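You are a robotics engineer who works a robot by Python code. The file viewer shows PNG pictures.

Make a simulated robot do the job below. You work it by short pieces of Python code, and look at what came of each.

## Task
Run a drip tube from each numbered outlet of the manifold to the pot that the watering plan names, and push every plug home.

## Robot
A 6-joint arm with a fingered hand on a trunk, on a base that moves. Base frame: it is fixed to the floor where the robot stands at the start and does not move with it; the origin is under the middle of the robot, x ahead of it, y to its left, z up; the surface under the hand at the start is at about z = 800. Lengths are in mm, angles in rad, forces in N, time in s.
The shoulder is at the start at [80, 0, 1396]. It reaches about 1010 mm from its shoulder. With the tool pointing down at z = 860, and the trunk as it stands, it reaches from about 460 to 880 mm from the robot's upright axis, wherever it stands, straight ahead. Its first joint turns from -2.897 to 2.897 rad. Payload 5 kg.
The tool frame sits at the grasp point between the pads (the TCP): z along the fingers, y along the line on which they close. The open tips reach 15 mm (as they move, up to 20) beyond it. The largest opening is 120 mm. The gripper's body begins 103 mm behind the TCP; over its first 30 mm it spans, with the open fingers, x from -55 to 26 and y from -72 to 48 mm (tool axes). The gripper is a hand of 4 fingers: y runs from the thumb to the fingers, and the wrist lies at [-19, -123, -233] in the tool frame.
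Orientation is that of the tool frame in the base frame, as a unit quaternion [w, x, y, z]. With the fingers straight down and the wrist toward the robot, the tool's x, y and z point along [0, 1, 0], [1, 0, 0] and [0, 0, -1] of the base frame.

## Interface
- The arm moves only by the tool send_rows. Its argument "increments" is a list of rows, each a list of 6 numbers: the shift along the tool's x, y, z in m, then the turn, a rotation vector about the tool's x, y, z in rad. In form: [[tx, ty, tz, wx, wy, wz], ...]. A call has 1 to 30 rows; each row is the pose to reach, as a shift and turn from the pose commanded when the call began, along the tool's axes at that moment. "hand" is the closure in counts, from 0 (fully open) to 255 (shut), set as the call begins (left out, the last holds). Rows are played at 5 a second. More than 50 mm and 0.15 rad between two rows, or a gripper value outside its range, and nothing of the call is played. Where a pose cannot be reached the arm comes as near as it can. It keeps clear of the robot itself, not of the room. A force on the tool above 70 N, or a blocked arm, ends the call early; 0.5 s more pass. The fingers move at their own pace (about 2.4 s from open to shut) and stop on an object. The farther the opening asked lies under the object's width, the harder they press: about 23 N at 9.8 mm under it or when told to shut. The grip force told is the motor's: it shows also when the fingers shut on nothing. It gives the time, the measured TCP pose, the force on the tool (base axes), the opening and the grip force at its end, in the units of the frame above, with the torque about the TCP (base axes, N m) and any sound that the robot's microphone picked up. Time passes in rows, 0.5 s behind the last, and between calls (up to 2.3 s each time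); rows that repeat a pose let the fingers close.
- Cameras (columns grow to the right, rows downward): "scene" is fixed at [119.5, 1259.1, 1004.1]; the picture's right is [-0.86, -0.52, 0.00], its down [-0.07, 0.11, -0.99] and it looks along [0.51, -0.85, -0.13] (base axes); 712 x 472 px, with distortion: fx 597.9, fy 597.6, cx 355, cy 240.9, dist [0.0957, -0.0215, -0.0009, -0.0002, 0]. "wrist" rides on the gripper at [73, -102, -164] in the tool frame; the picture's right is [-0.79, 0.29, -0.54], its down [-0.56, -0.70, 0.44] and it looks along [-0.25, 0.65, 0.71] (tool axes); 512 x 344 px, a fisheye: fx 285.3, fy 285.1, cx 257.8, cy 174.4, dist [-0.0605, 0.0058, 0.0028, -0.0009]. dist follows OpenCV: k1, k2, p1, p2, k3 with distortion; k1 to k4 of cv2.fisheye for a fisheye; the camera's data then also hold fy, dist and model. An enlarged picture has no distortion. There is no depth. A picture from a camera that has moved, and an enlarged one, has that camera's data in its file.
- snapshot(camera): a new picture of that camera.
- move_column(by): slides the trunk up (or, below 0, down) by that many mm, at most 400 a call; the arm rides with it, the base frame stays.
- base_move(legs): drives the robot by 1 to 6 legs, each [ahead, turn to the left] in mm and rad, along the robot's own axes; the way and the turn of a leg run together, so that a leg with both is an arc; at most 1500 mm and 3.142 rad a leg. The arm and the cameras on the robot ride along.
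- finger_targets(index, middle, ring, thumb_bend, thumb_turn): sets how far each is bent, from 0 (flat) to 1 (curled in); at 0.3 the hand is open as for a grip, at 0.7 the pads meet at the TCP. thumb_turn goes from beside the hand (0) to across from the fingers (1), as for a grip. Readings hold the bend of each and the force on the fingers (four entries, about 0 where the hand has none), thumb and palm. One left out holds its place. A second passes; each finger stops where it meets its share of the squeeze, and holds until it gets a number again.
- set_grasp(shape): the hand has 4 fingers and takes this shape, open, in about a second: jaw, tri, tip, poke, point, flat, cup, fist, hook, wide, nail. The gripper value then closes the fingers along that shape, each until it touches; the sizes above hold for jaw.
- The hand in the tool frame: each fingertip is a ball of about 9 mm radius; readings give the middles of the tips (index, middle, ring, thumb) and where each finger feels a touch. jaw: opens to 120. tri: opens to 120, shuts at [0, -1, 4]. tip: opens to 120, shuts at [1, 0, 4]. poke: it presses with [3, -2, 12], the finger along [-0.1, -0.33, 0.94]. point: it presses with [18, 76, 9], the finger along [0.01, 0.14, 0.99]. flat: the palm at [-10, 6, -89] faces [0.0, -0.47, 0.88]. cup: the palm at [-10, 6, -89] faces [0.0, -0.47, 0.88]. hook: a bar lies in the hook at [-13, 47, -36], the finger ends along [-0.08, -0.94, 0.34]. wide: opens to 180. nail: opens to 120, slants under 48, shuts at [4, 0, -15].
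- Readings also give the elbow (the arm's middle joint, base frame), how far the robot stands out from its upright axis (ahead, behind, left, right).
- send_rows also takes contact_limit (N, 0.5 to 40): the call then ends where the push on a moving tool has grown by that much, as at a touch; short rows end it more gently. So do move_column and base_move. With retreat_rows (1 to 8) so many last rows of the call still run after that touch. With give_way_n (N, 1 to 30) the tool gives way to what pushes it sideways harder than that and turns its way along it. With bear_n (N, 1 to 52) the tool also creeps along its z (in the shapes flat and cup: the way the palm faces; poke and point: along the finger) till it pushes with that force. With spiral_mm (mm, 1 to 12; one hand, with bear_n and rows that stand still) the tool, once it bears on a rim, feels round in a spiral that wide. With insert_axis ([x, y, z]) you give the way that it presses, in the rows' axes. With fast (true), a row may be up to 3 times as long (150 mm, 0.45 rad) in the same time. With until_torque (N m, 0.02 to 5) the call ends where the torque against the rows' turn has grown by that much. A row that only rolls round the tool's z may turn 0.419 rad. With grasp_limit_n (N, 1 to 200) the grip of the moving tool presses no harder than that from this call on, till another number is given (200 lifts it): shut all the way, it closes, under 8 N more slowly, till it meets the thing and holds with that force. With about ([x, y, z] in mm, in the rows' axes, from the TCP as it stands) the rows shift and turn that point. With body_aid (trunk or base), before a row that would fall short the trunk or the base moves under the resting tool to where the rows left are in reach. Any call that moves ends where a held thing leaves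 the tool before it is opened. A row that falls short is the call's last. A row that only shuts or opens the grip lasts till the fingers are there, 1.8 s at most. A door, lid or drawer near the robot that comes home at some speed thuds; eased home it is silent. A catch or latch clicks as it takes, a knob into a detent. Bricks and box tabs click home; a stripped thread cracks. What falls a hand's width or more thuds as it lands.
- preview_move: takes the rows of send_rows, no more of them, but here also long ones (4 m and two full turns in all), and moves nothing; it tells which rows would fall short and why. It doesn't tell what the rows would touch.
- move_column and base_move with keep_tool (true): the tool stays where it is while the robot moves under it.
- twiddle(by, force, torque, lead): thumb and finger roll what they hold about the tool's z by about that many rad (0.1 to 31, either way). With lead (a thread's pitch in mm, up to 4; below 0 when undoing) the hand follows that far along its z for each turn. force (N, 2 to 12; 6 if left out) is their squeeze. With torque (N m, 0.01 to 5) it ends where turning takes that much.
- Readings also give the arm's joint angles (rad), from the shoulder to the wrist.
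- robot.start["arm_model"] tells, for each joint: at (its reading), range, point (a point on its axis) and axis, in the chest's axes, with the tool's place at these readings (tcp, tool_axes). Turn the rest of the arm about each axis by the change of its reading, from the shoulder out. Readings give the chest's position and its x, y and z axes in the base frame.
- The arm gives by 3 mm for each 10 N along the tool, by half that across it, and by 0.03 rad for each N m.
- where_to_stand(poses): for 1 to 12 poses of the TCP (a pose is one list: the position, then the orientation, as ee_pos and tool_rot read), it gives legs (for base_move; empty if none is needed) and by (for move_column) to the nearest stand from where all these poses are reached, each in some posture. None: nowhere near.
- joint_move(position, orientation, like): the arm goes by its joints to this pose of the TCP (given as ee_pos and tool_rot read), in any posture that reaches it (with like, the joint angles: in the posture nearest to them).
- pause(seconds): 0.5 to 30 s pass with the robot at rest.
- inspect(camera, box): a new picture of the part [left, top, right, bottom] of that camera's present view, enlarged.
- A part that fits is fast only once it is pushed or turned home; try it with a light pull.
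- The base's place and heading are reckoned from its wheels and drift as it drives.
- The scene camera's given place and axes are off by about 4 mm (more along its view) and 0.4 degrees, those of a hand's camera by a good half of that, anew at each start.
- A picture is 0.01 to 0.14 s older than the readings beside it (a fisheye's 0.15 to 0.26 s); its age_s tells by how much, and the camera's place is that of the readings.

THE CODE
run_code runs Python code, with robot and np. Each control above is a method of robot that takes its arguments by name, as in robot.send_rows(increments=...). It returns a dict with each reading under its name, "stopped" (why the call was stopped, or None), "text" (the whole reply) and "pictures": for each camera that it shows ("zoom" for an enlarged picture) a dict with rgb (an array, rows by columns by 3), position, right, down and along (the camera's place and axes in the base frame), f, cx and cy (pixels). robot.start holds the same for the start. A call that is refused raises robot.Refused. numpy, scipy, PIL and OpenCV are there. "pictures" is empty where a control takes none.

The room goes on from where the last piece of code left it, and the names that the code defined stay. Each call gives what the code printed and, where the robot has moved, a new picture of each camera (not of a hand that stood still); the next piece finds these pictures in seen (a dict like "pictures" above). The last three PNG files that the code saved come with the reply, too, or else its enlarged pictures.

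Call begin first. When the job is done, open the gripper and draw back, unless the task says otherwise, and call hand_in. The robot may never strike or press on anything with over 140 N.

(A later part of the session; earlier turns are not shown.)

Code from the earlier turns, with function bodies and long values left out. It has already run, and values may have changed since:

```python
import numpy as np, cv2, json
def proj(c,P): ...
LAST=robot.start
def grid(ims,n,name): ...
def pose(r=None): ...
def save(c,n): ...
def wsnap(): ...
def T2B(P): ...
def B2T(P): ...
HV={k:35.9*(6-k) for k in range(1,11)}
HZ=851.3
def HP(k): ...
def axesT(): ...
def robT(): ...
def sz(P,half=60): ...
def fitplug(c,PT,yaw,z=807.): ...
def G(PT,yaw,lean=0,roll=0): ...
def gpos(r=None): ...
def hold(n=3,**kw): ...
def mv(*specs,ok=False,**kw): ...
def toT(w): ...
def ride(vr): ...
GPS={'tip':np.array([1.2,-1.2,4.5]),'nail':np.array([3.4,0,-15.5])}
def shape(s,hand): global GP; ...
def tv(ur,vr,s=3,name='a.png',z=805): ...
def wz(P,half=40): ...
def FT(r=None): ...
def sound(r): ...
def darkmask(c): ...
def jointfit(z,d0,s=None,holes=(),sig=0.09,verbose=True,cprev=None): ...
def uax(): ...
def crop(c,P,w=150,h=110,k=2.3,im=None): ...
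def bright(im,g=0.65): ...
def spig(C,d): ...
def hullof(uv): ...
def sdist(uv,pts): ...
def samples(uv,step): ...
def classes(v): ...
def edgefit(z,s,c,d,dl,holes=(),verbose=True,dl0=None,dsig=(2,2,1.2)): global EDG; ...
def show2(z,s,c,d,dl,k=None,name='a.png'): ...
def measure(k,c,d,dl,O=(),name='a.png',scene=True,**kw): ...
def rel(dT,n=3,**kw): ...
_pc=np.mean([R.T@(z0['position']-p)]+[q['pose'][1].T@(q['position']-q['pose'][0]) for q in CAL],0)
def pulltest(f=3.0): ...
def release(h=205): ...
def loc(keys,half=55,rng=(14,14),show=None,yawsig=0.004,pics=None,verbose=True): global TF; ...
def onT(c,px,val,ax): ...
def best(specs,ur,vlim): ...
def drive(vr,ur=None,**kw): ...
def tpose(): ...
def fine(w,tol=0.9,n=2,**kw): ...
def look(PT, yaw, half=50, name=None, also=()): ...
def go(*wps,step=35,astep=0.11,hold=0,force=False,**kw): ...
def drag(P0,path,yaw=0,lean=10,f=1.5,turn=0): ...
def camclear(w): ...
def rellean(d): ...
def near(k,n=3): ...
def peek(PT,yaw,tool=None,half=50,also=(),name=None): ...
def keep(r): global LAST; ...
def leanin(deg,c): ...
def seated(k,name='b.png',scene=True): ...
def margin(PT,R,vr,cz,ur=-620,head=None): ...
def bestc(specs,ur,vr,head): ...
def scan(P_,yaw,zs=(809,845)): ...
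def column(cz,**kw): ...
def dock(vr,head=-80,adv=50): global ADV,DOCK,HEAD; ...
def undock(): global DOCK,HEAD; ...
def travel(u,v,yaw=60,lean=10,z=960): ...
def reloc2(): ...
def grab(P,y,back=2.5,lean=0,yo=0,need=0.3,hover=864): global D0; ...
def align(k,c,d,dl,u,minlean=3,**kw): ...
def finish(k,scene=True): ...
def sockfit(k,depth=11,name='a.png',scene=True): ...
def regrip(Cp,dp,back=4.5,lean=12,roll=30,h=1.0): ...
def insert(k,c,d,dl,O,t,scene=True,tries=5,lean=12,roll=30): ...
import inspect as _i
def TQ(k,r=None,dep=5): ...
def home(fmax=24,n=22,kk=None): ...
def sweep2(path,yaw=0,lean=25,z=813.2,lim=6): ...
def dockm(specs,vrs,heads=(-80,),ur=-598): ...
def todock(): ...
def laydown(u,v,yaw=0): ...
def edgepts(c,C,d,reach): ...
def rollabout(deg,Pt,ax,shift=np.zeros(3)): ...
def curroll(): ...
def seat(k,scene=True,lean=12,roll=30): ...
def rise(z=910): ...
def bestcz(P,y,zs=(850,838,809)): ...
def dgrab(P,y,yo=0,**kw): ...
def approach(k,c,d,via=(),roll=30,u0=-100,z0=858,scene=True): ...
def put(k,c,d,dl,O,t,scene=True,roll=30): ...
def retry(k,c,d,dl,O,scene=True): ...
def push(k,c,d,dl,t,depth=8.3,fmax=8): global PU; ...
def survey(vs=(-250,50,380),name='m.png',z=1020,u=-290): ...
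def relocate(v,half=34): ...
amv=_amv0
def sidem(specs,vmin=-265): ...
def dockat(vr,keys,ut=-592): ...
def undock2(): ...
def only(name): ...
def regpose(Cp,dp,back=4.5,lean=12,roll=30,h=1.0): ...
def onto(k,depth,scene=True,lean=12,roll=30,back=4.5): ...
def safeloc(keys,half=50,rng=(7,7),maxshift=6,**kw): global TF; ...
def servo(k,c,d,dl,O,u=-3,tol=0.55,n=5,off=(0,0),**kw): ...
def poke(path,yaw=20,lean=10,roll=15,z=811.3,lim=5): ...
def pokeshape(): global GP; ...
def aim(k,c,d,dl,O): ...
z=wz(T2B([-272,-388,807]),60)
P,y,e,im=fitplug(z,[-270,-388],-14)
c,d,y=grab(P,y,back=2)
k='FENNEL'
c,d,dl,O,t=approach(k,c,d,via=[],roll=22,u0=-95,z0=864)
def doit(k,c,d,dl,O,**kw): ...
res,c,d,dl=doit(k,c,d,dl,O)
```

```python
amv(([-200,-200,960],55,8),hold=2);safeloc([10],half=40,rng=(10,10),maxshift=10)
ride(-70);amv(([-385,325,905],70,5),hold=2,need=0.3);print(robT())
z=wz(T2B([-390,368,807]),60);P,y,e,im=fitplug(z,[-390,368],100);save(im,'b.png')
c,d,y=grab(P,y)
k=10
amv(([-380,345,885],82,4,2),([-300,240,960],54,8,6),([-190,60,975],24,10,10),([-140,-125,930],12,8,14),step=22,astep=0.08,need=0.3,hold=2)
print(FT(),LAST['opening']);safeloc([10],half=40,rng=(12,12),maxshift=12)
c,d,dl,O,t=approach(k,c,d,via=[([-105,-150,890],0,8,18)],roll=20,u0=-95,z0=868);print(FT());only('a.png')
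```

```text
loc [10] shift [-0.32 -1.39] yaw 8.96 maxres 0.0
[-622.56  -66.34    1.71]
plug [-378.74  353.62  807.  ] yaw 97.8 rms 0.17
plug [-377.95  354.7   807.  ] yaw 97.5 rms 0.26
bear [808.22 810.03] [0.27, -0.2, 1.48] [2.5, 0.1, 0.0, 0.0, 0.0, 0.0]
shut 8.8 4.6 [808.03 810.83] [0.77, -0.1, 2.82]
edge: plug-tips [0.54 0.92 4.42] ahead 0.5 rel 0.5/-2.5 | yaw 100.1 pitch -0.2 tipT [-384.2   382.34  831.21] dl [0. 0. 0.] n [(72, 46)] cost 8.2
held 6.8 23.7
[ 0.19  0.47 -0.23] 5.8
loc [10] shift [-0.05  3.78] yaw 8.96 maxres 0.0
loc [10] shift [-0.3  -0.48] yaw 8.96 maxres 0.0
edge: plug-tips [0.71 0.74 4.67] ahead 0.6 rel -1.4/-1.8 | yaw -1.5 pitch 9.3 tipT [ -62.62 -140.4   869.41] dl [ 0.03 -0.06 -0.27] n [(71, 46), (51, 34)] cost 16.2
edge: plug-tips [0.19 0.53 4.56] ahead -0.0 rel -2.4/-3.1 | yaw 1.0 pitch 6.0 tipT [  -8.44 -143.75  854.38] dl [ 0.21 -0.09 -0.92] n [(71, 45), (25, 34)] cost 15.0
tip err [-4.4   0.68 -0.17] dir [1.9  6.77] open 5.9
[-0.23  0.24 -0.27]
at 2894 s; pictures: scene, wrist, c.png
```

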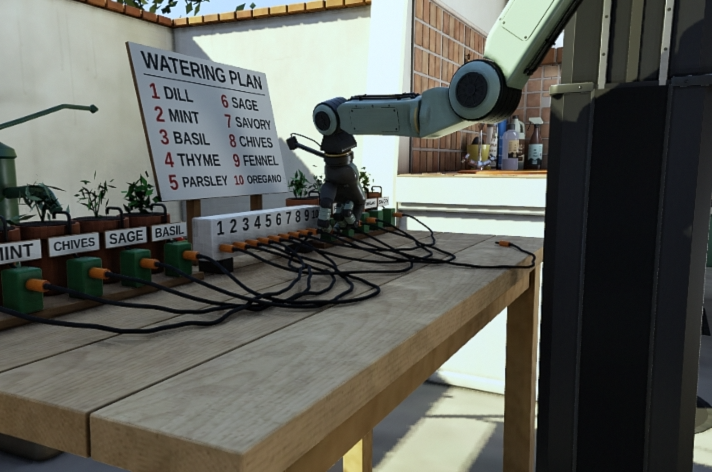

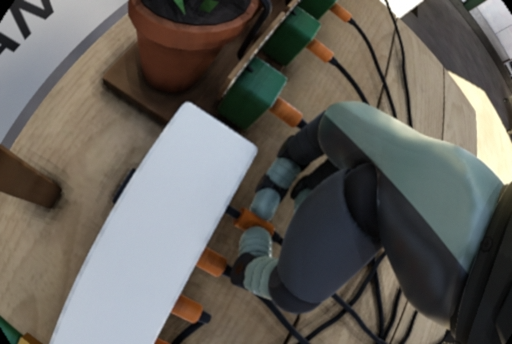

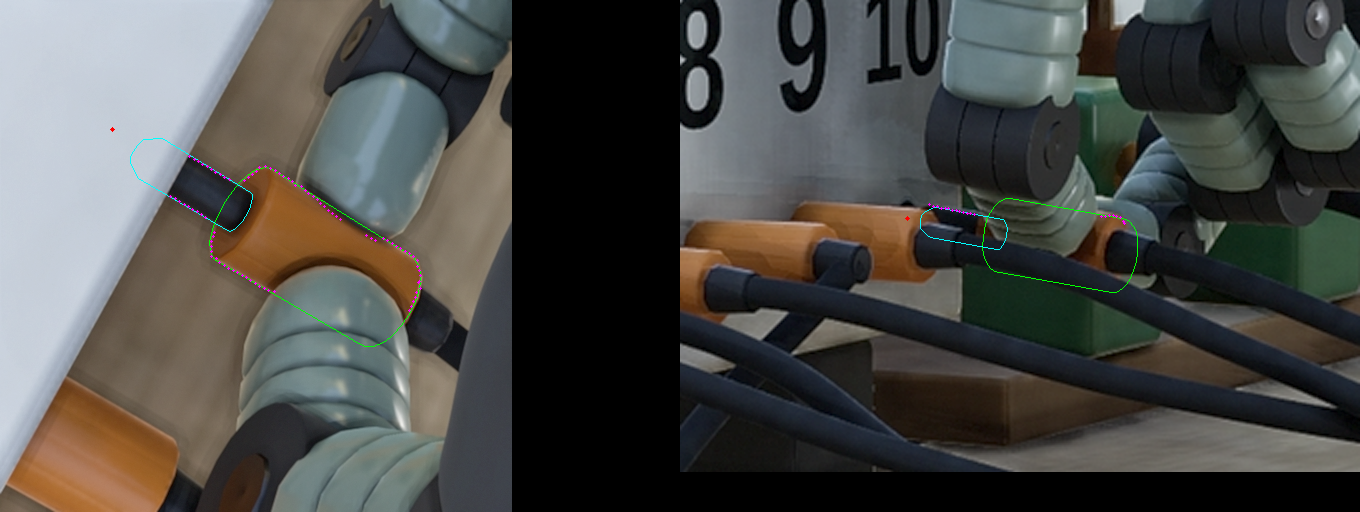

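```python
res,c,d,dl=doit(k,c,d,dl,O)
```

```text
tip err [-2.2   0.23  0.08] 5.9
0.3:0.0(0.3,0.1) 0.6:-0.4(-0.0,-0.3) 2.8:0.0(-0.1,-0.5) 3.0:0.6(0.4,-0.5) 3.6:3.7(0.5,-0.4) 5.9:5.9(0.3,0.8) 5.7:7.8(-0.1,0.5) 5.6:7.5(-0.4,0.5) 8.5:4.5(0.4,0.4) [-4.45  0.4   0.37]
parked 8.4687859005656
10 depth 8.1 yaw -0.1 pitch 6.8 dl [-0.15 -0.21  0.07] [68, 12]
regrip 6.1 23.3 [-0.53 -1.19  0.07]
3.4(-1.6,0.0|42,5) 5.7(-2.2,0.0|65,-8) 12.0(-3.1,-0.1|182,-38) 10.9(-3.5,-0.8|147,0) 7.5(-1.8,0.4|113,-22) 9.5(-2.6,-1.0|47,32) 11.2(-1.7,-0.4|99,-1) 13.0(-2.6,-3.9|3,57) 11.1(-2.0,-4.6|-15,-6) 10.4(-2.3,-4.4|-39,-1) ['heard: snap']
snap
pull [ 3.97 -3.09 -5.64] []
no socket in view
holds True
at 2932 s; pictures: scene, wrist, c.png
```

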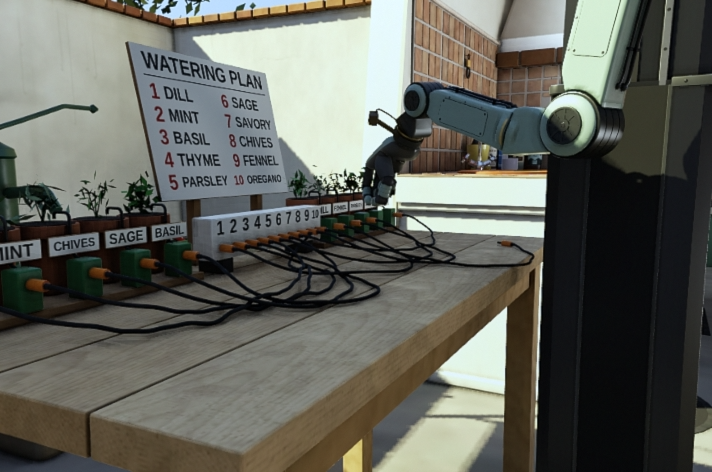

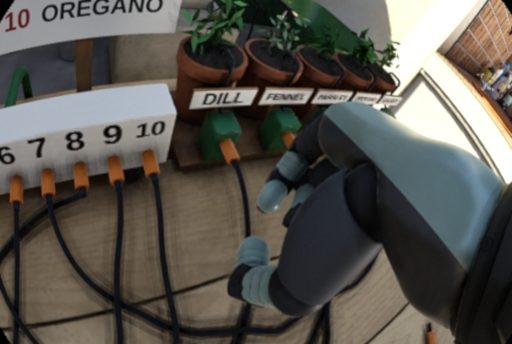

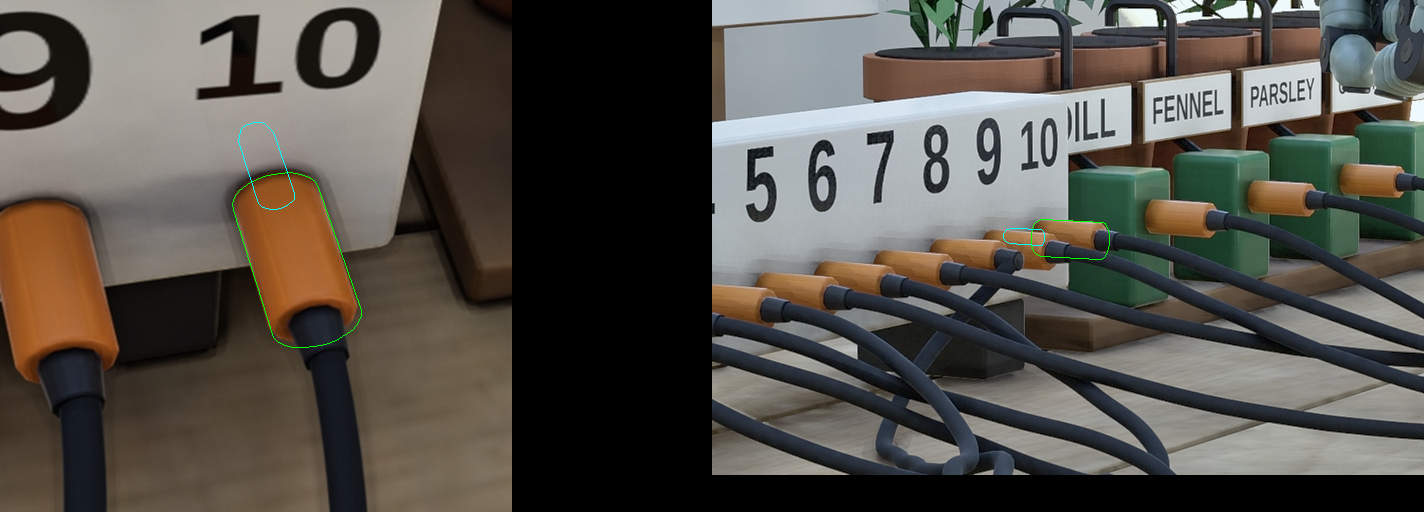

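```python
amv(([-300,-215,940],15,8),hold=2,need=0.2)
tv((-520,-180),(-520,-60),s=2.2,name='a.png');print(robT())
```

```text
[-622.72  -69.65    1.71]
at 2934 s; pictures: scene, wrist, a.png
```

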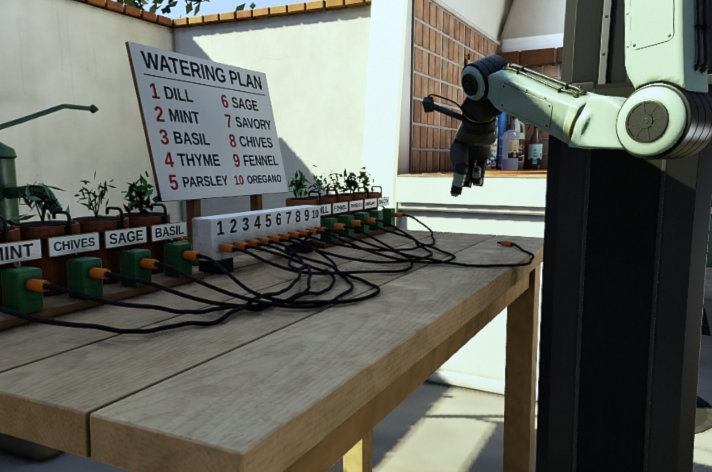

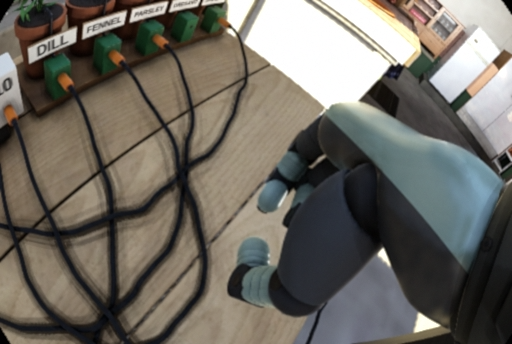

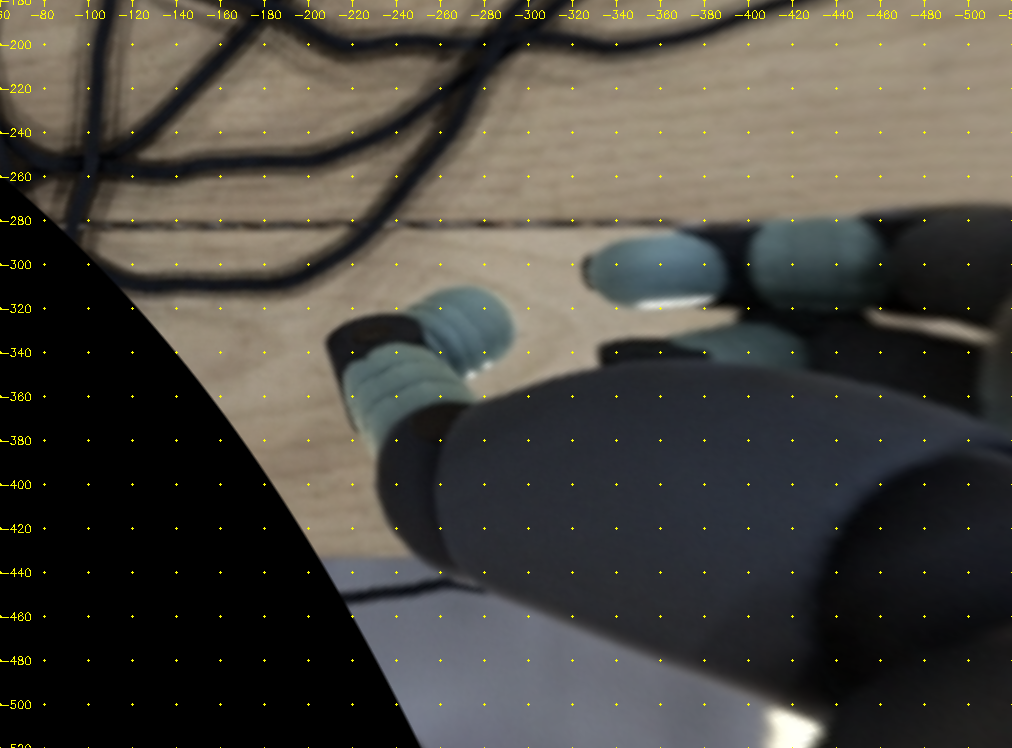

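```python
s=sz(T2B([-470,-150,805]),120);im=bright(s['rgb']).copy()
for u in (-435,-470,-500,-530):
    for v in (-70,-170): cv2.circle(im,tuple(proj(s,T2B([u,v,805]))[0].astype(int)),3,(255,0,0) if v==-70 else (0,255,0),-1)
amv(([-400,-250,930],-35,5),hold=2,need=0.1)
grid([im,wsnap()['rgb']],2,'b.png')
tv((-580,-280),(-520,-60),s=2.2,name='a.png')
```

```text
at 2936 s; pictures: scene, wrist, b.png, a.png
```

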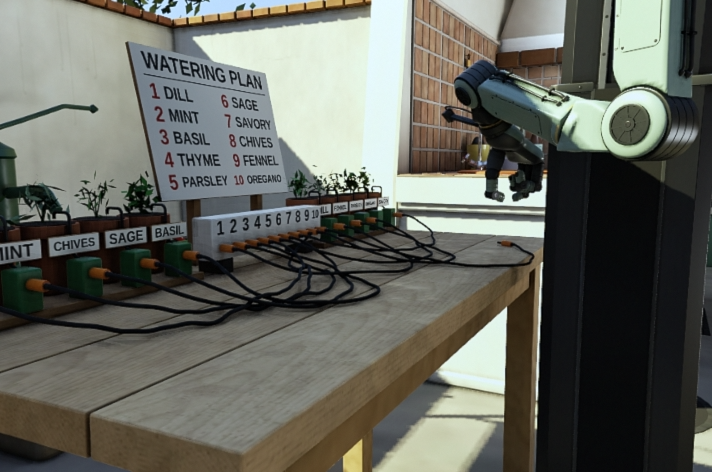

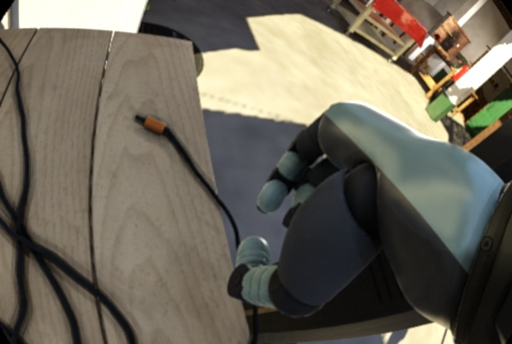

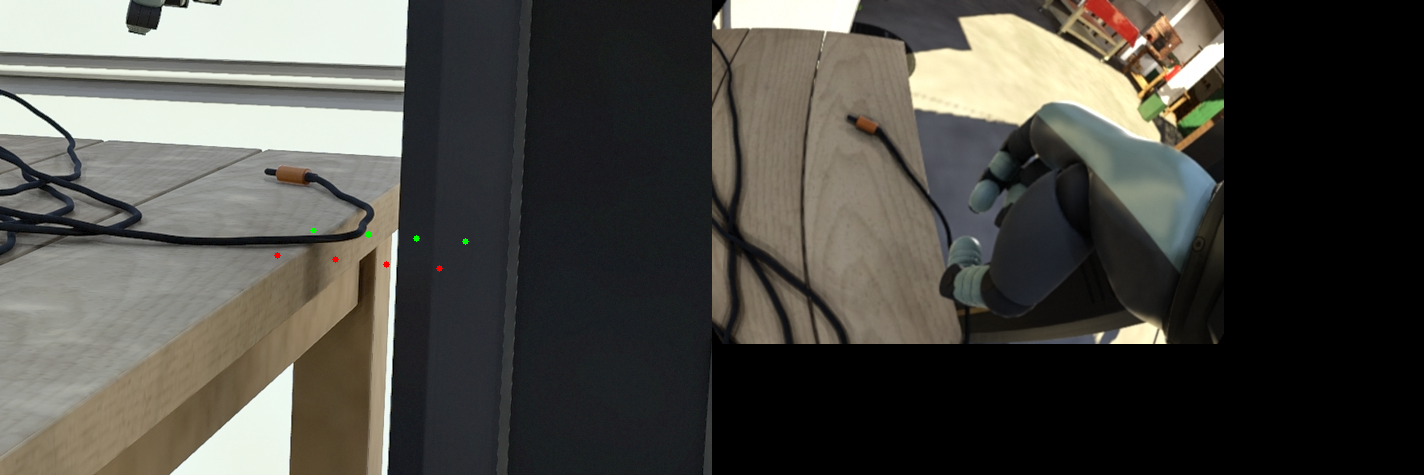

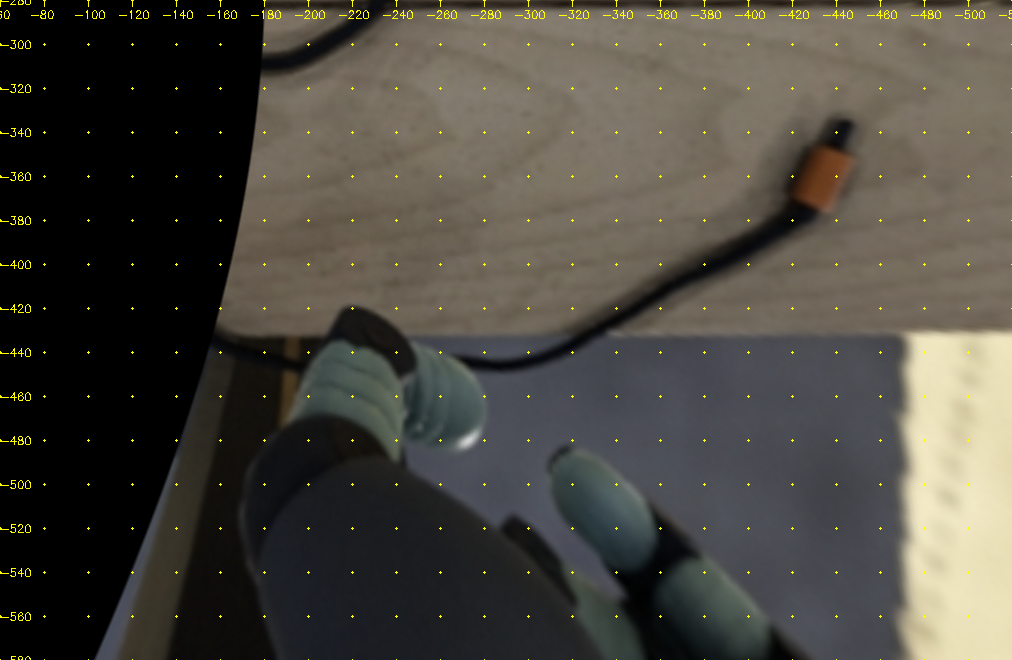

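```python
amv(([-260,-230,950],10,8),need=0.1);ride(-262)
amv(([-330,-400,915],0,8),hold=2,need=0.15);safeloc(['OREGANO'],half=40,rng=(12,12),maxshift=12);print(robT())
amv(([-375,-425,880],-22,3),hold=2,need=0.15)
z=wz(T2B([-361,-434,807]),55);P,y,e,im=fitplug(z,[-361,-434],-25)
c,d,y=grab(P,y,back=2,need=0.15)
k='OREGANO'
amv(([-345,-440,875],-20,4,2),([-230,-475,925],-12,7,8),([-125,-490,895],-3,7,14),step=22,astep=0.08,need=0.15)
print(FT(),LAST['opening'])
dockm([([-10,-493.5,853],0,l,r_) for l,r_ in ((3,14),(12,14),(12,22))],[robT()[1]],(robT()[2],),ur=robT()[0]);only('g.png')
```

```text
loc ['OREGANO'] shift [-0.32  2.54] yaw 8.96 maxres 0.0
[-620.13 -267.81    1.6 ]
plug [-364.14 -430.87  807.  ] yaw -25.3 rms 0.32
plug [-364.05 -430.7   807.  ] yaw -25.3 rms 0.36
bear [809.27 810.93] [-0.38, -0.28, 1.8] [3.7, 0.0, 0.1, 0.0, 0.0, 0.0]
shut 8.7 5.4 [809.12 811.19] [-0.58, -0.14, 2.67]
edge: plug-tips [ 1.82 -0.45  4.82] ahead 1.7 rel -2.2/-11.7 | yaw -13.6 pitch 2.1 tipT [-335.43 -436.38  831.64] dl [0. 0. 0.] n [(71, 43)] cost 9.1
held 4.6 22.7
[-0.21 -0.07  0.  ] 4.3
1.595432893168308 -267.8068344112583 best each [1.8 1.5 0.7] cz [1250 1280 1230]
at 2959 s; pictures: scene, wrist, c.png
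```

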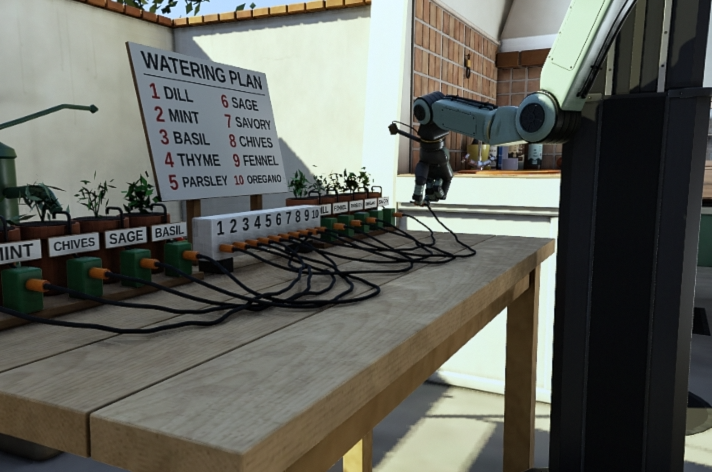

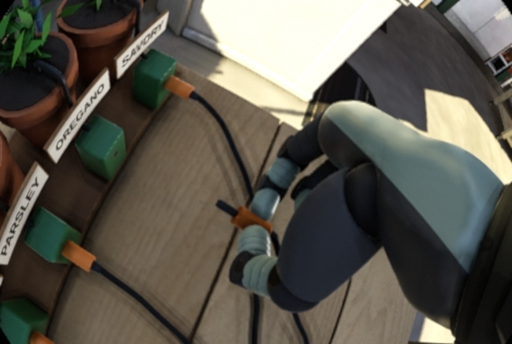

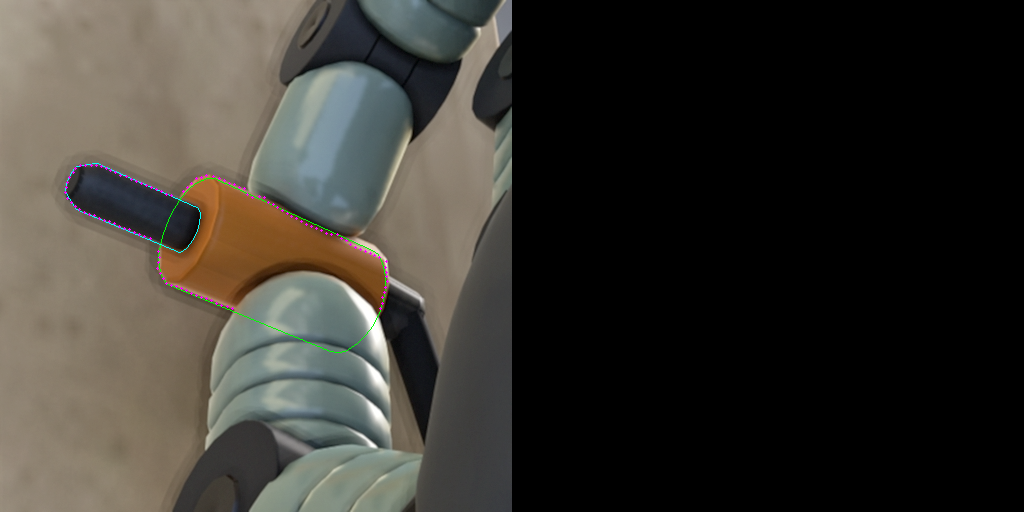

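```python
c,d,dl,O,t=approach(k,c,d,via=[],roll=15,u0=-95,z0=864);print(FT(),LAST['chest position'],LAST['joint angles']);only('a.png')
```

```text
loc ['OREGANO'] shift [ 0.85 -2.81] yaw 8.96 maxres 0.0
edge: plug-tips [ 2.32 -0.01  3.38] ahead 2.1 rel -2.8/-2.7 | yaw -0.2 pitch 11.5 tipT [ -61.92 -487.76  865.35] dl [ 0.51 -0.43 -1.61] n [(71, 45), (24, 38)] cost 15.2
edge: plug-tips [2.29 0.77 4.04] ahead 2.4 rel 0.8/5.6 | yaw -7.3 pitch 0.0 tipT [ -11.92 -497.36  849.66] dl [ 0.   -0.2  -0.56] n [(71, 47), (30, 21)] cost 14.8
edge: plug-tips [2.48 0.13 4.92] ahead 2.8 rel 3.3/-1.3 | yaw 7.7 pitch 1.6 tipT [  -8.51 -489.46  850.67] dl [ 0.36 -0.06 -0.74] n [(64, 48), (50, 25)] cost 13.2
edge: plug-tips [ 2.   -0.27  5.47] ahead 2.2 rel 1.7/-9.1 | yaw 7.1 pitch 3.7 tipT [  -7.89 -491.48  854.29] dl [ 0.31  0.03 -0.4 ] n [(61, 45), (38, 24)] cost 11.7
tip err [-3.7  -1.04 -1.54] dir [4.05 1.74] open 5.3
[0.25 0.28 0.22] [298.0, -0.3, 1460.1] [2.025, 0.621, 0.0, 0.888, -0.351, -1.325, 1.251]
at 2972 s; pictures: scene, wrist, c.png
```

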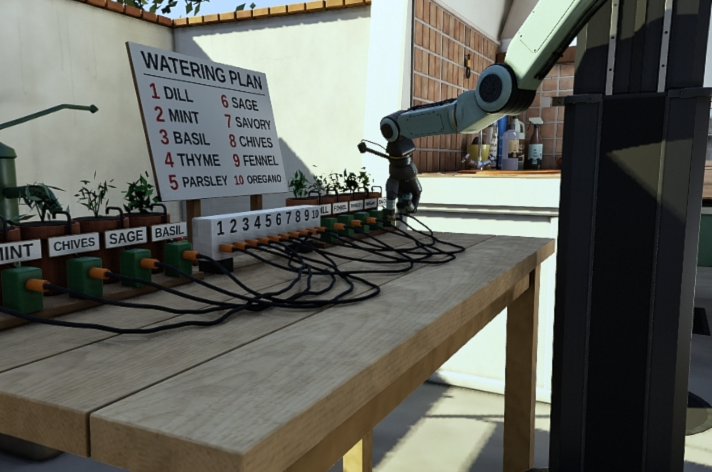

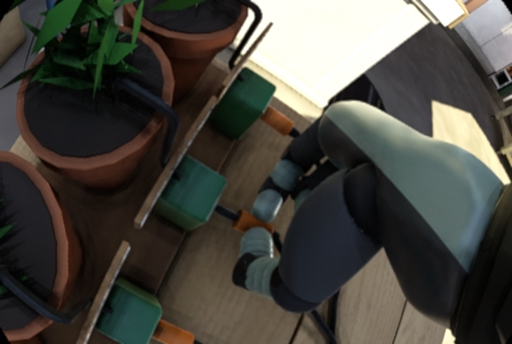

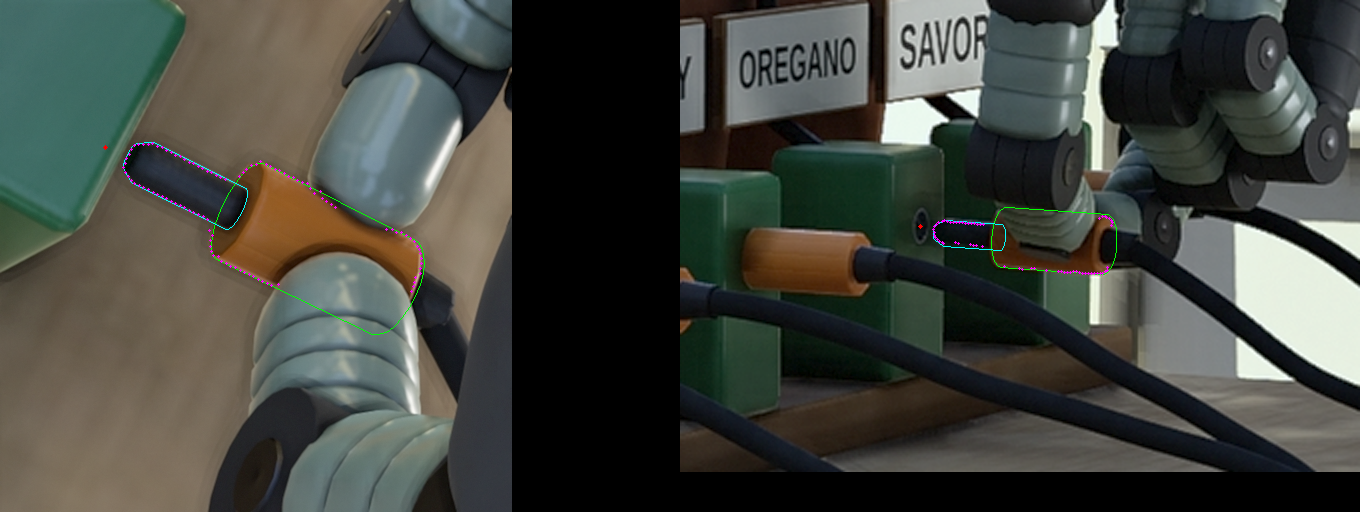

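```python
ms=[margin(*toT(G([u_,-493.5,853],0,l,r_)),np.array([robT()[1]]),np.array([LAST['chest position'][2]]),robT()[0])[0] for u_,l,r_ in ((-15,3,15),(-8,12,18),(-25,12,18))];print(np.round(ms,2))
if min(ms)<0.45:
    rel([-15,0,0],1);column(1400,keep_tool=True);hold(2);c,d,dl=measure(k,c,d,dl,O,name='g.png');align(k,c,d,dl,-7);hold(2)
res,c,d,dl=doit(k,c,d,dl,O,roll=18)
```

```text
[0.72 1.07 0.87]
tip err [-2.98  0.49  0.04] 5.3
0.2:-0.4(-0.4,-0.4) 0.6:2.3(-0.4,-0.3) 0.1:5.5(-0.1,0.1) [-5.48 -0.07  0.09]
blocked 0.07935317344609238
tip err [-3.11 -0.37 -0.08] 4.8
-2.4:0.5(0.2,-0.2) 1.6:0.2(-0.3,-0.0) 1.6:0.2(-0.4,-0.4) 3.2:1.1(-1.2,0.2) 4.7:1.5(-2.2,-0.2) 5.8:3.3(-1.4,-0.2) 7.2:3.7(-1.5,-0.2) 8.4:2.8(-2.1,0.5) [-2.81 -2.13  0.49]
parked 8.376980102220823
OREGANO depth 9.9 yaw -1.0 pitch 3.8 dl [-0.22  0.91 -0.61] [78, 15]
regrip 6.4 23.2 [-0.42 -1.93  0.03]
3.8(-2.5,0.3|45,-14) 5.6(-2.5,0.2|37,-12) 8.9(-2.8,0.1|74,10) 9.9(-2.2,0.2|42,-13) 10.8(-3.1,-0.3|32,6) 11.9(-3.5,0.3|35,3) 9.6(-4.1,-0.3|26,41) ['heard: snap']
snap
pull [ 3.21 -3.64 -0.24] []
Traceback (most recent call last):
  File "code206", line 8, in doit
    res=put(k,c,d,dl,O,t,**kw)
  File "code137", line 6, in put
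    if res=='snap': print('holds',finish(k,scene=scene))
                                  ~~~~~~^^^^^^^^^^^^^^^
  File "code91", line 5, in finish
    else: amv(([-120,HV[k]-45,915],45 if HV[k]>-350 else 10,12,0),hold=3)
          ~~~^^^^^^^^^^^^^^^^^^^^^^^^^^^^^^^^^^^^^^^^^^^^^^^^^^^^^^^^^^^^
  File "code85", line 15, in amv
    if nb<2: raise Stop('out of reach at %s'%gpos())
             ^^^^^^^^^^^^^^^^^^^^^^^^^^^^^^^^^^^^^^^
Stop: out of reach at [ -54.52 -501.53  892.69]
at 3009 s; pictures: scene, wrist, g.png, a.png
```

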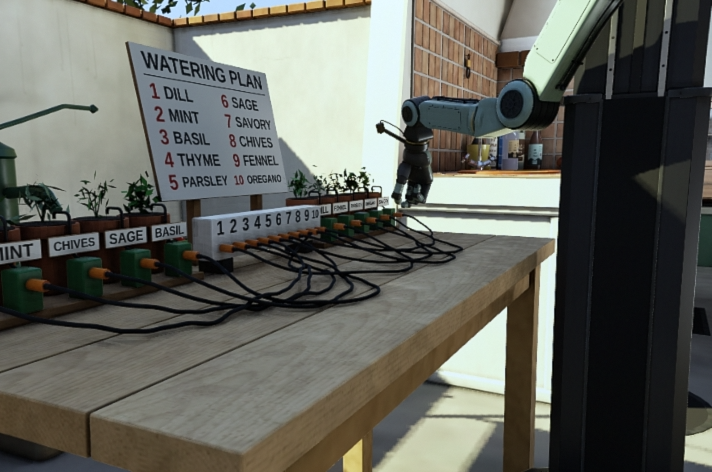

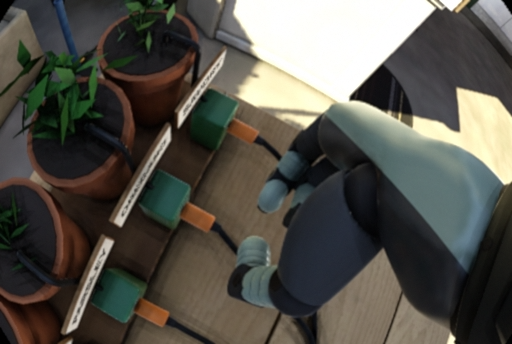

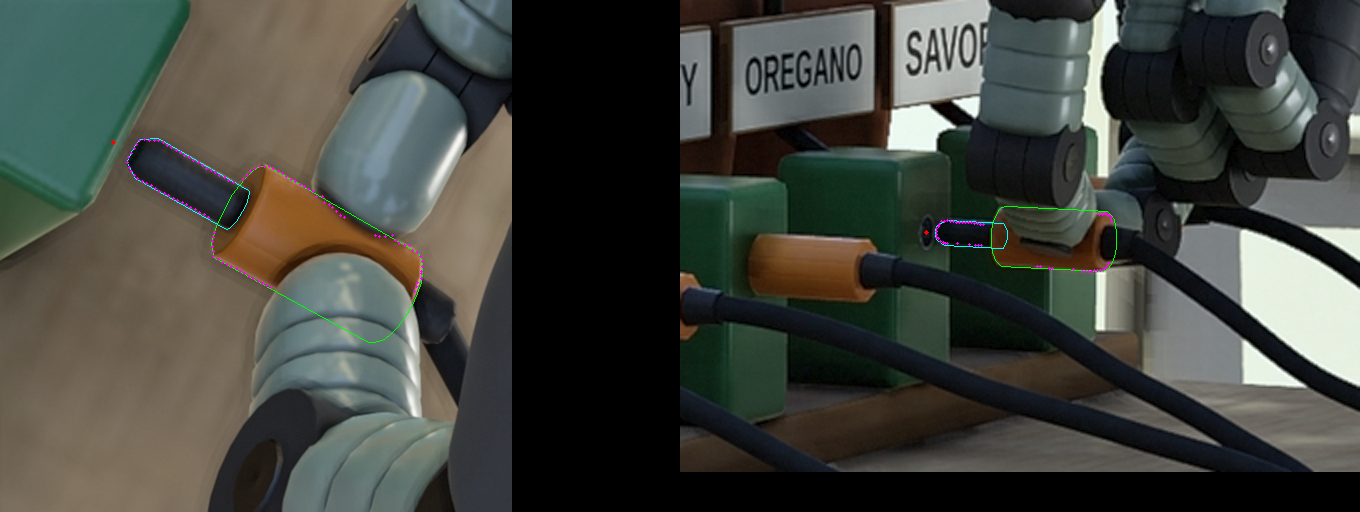

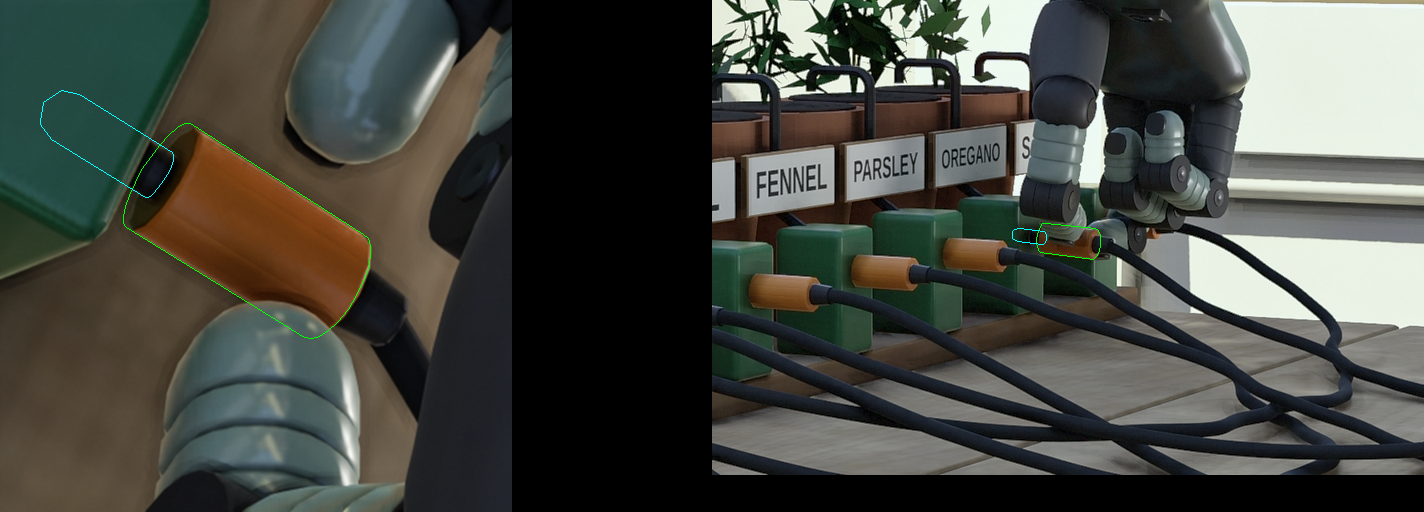

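```python
mv(([-75,-490,900],0,8,5),hold=2)
CR={}
def shots(keys):
    for j in keys:
        z=wz(HP(j)-8*axesT()[0],27);im=z['rgb']
        a=proj(z,HP(j))[0];b=proj(z,HP(j)-20*axesT()[0])[0];ang=np.degrees(np.arctan2(b[1]-a[1],b[0]-a[0]))
        M=cv2.getRotationMatrix2D((256,256),ang,1.0);im=cv2.warpAffine(im,M,(512,512))[116:396,76:436]
        im=cv2.resize(bright(im),(288,224),interpolation=cv2.INTER_AREA).copy();cv2.putText(im,str(j),(5,215),cv2.FONT_HERSHEY_SIMPLEX,0.7,(255,255,0),2);CR[j]=im
mv(([-68,-540,900],0,8,0),hold=3);shots(['SAVORY','OREGANO'])
amv(([-68,-400,900],0,8,0),hold=3,need=0.1);shots(['PARSLEY','FENNEL'])
amv(([-68,-280,900],0,8,0),hold=3,need=0.1);shots(['DILL'])
amv(([-72,-150,915],0,8,0),hold=3);shots([10,9,8])
amv(([-72,-40,915],0,8,0),hold=3);shots([7,6,5])
amv(([-72,80,915],0,8,0),hold=3);shots([4,3,2,1])
grid([CR[j] for j in [1,2,3,4,5,6,7,8,9,10,'DILL','FENNEL','PARSLEY','OREGANO','SAVORY']],5,'a.png')
```

```text
at 3020 s; pictures: scene, wrist, a.png
```

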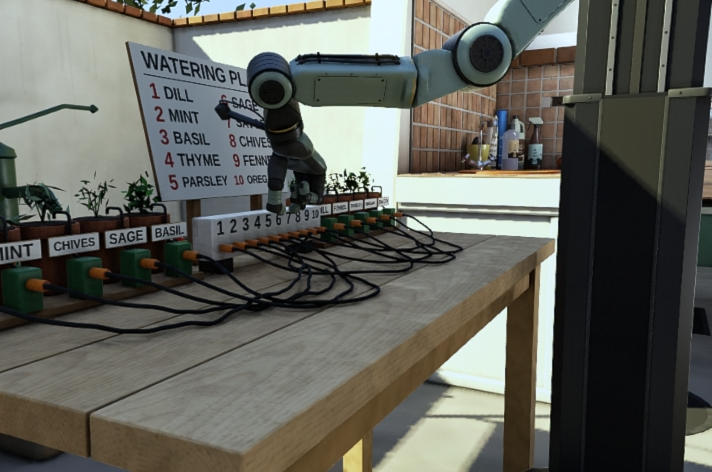

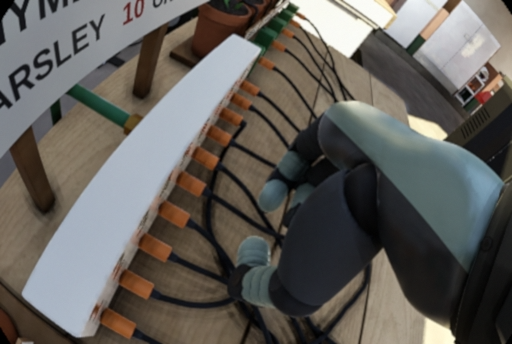

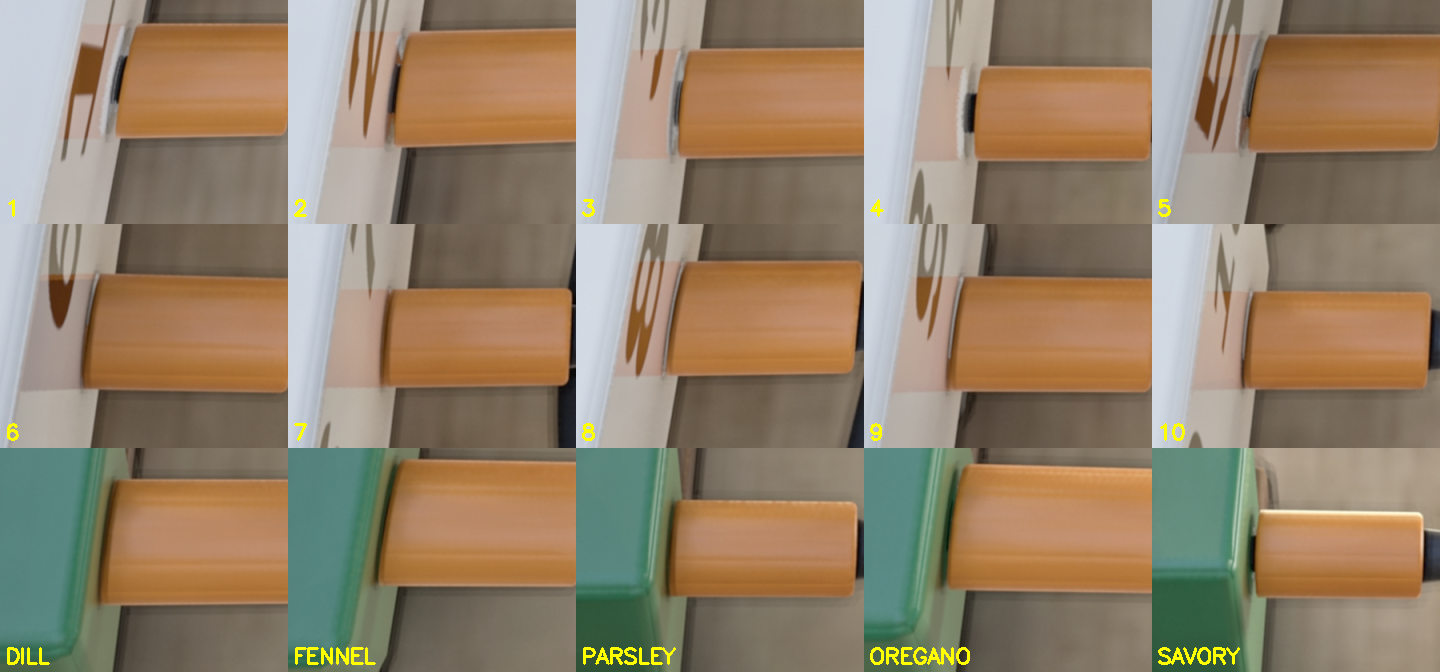

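```python
def camu(): return B2T(pose()[0]+pose()[1]@_pc)
for v_,keys in ((60,[1,2,3]),(-30,[4,5,6]),(-120,[7,8]),(-190,[9,10])):
    amv(([-57,v_,915],0,8,0),hold=3);print(camu());shots(keys)
grid([CR[j] for j in range(1,11)],5,'a.png')
```

```text
[  -9.72  161.21 1074.4 ]
[  -7.21   68.35 1073.37]
[  -7.45  -14.73 1070.67]
[  -9.04  -87.77 1071.47]
at 3025 s; pictures: scene, wrist, a.png
```

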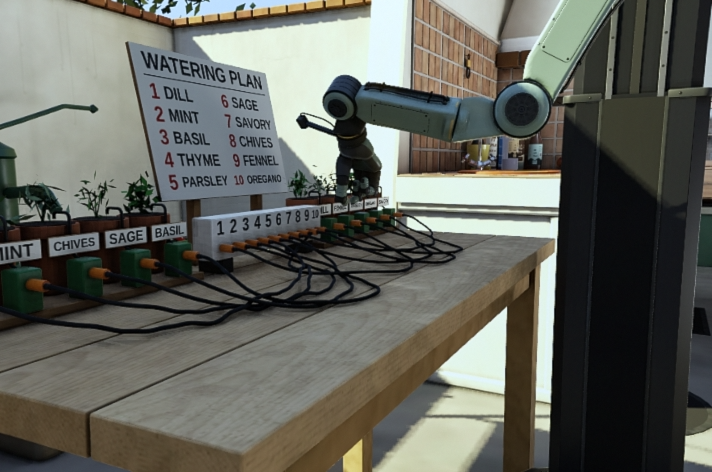

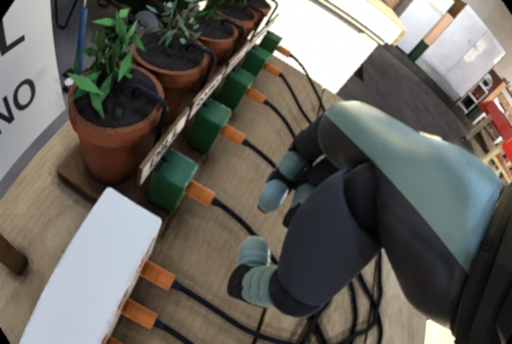

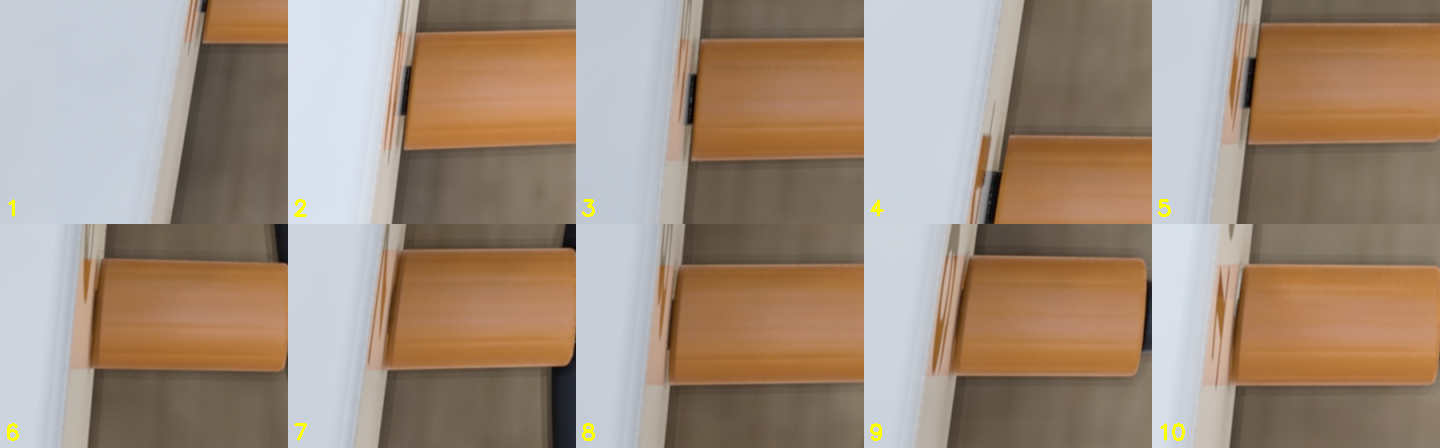

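```python
import inspect as _i
print(gpos(), robT())
```

```text
[ -57.65 -189.32  914.72] [-620.63 -264.88    1.6 ]
at 3025 s; pictures: none, as the robot has not moved
```

```python
print(HV, GPS, LAST['shape'])
print(list(CR.keys()))
grid([CR[k] for k in CR],4,'a.png')
r=robot.snapshot(camera='scene');im=r['pictures']['scene']['rgb']
from PIL import Image
Image.fromarray(im).resize((1424,944),Image.LANCZOS).save('b.png')
r=robot.snapshot(camera='wrist');im=r['pictures']['wrist']['rgb']
Image.fromarray(im).resize((1024,688),Image.LANCZOS).save('c.png')
```

```text
{1: 179.5, 2: 143.6, 3: 107.69999999999999, 4: 71.8, 5: 35.9, 6: 0.0, 7: -35.9, 8: -71.8, 9: -107.69999999999999, 10: -143.6, 'DILL': -231.0, 'FENNEL': -318.5, 'PARSLEY': -406.0, 'OREGANO': -493.5, 'SAVORY': -581.0, 'BASIL': 267.0, 'SAGE': 354.5, 'CHIVES': 442.0, 'MINT': 529.5, 'THYME': 617.0} {'tip': array([ 1.2, -1.2,  4.5]), 'nail': array([  3.4,   0. , -15.5]), 'poke': array([4.8, 0.1, 2.6])} nail
['SAVORY', 'OREGANO', 'PARSLEY', 'FENNEL', 'DILL', 10, 9, 8, 7, 6, 5, 4, 3, 2, 1]
at 3025 s; pictures: a.png, b.png, c.png
```

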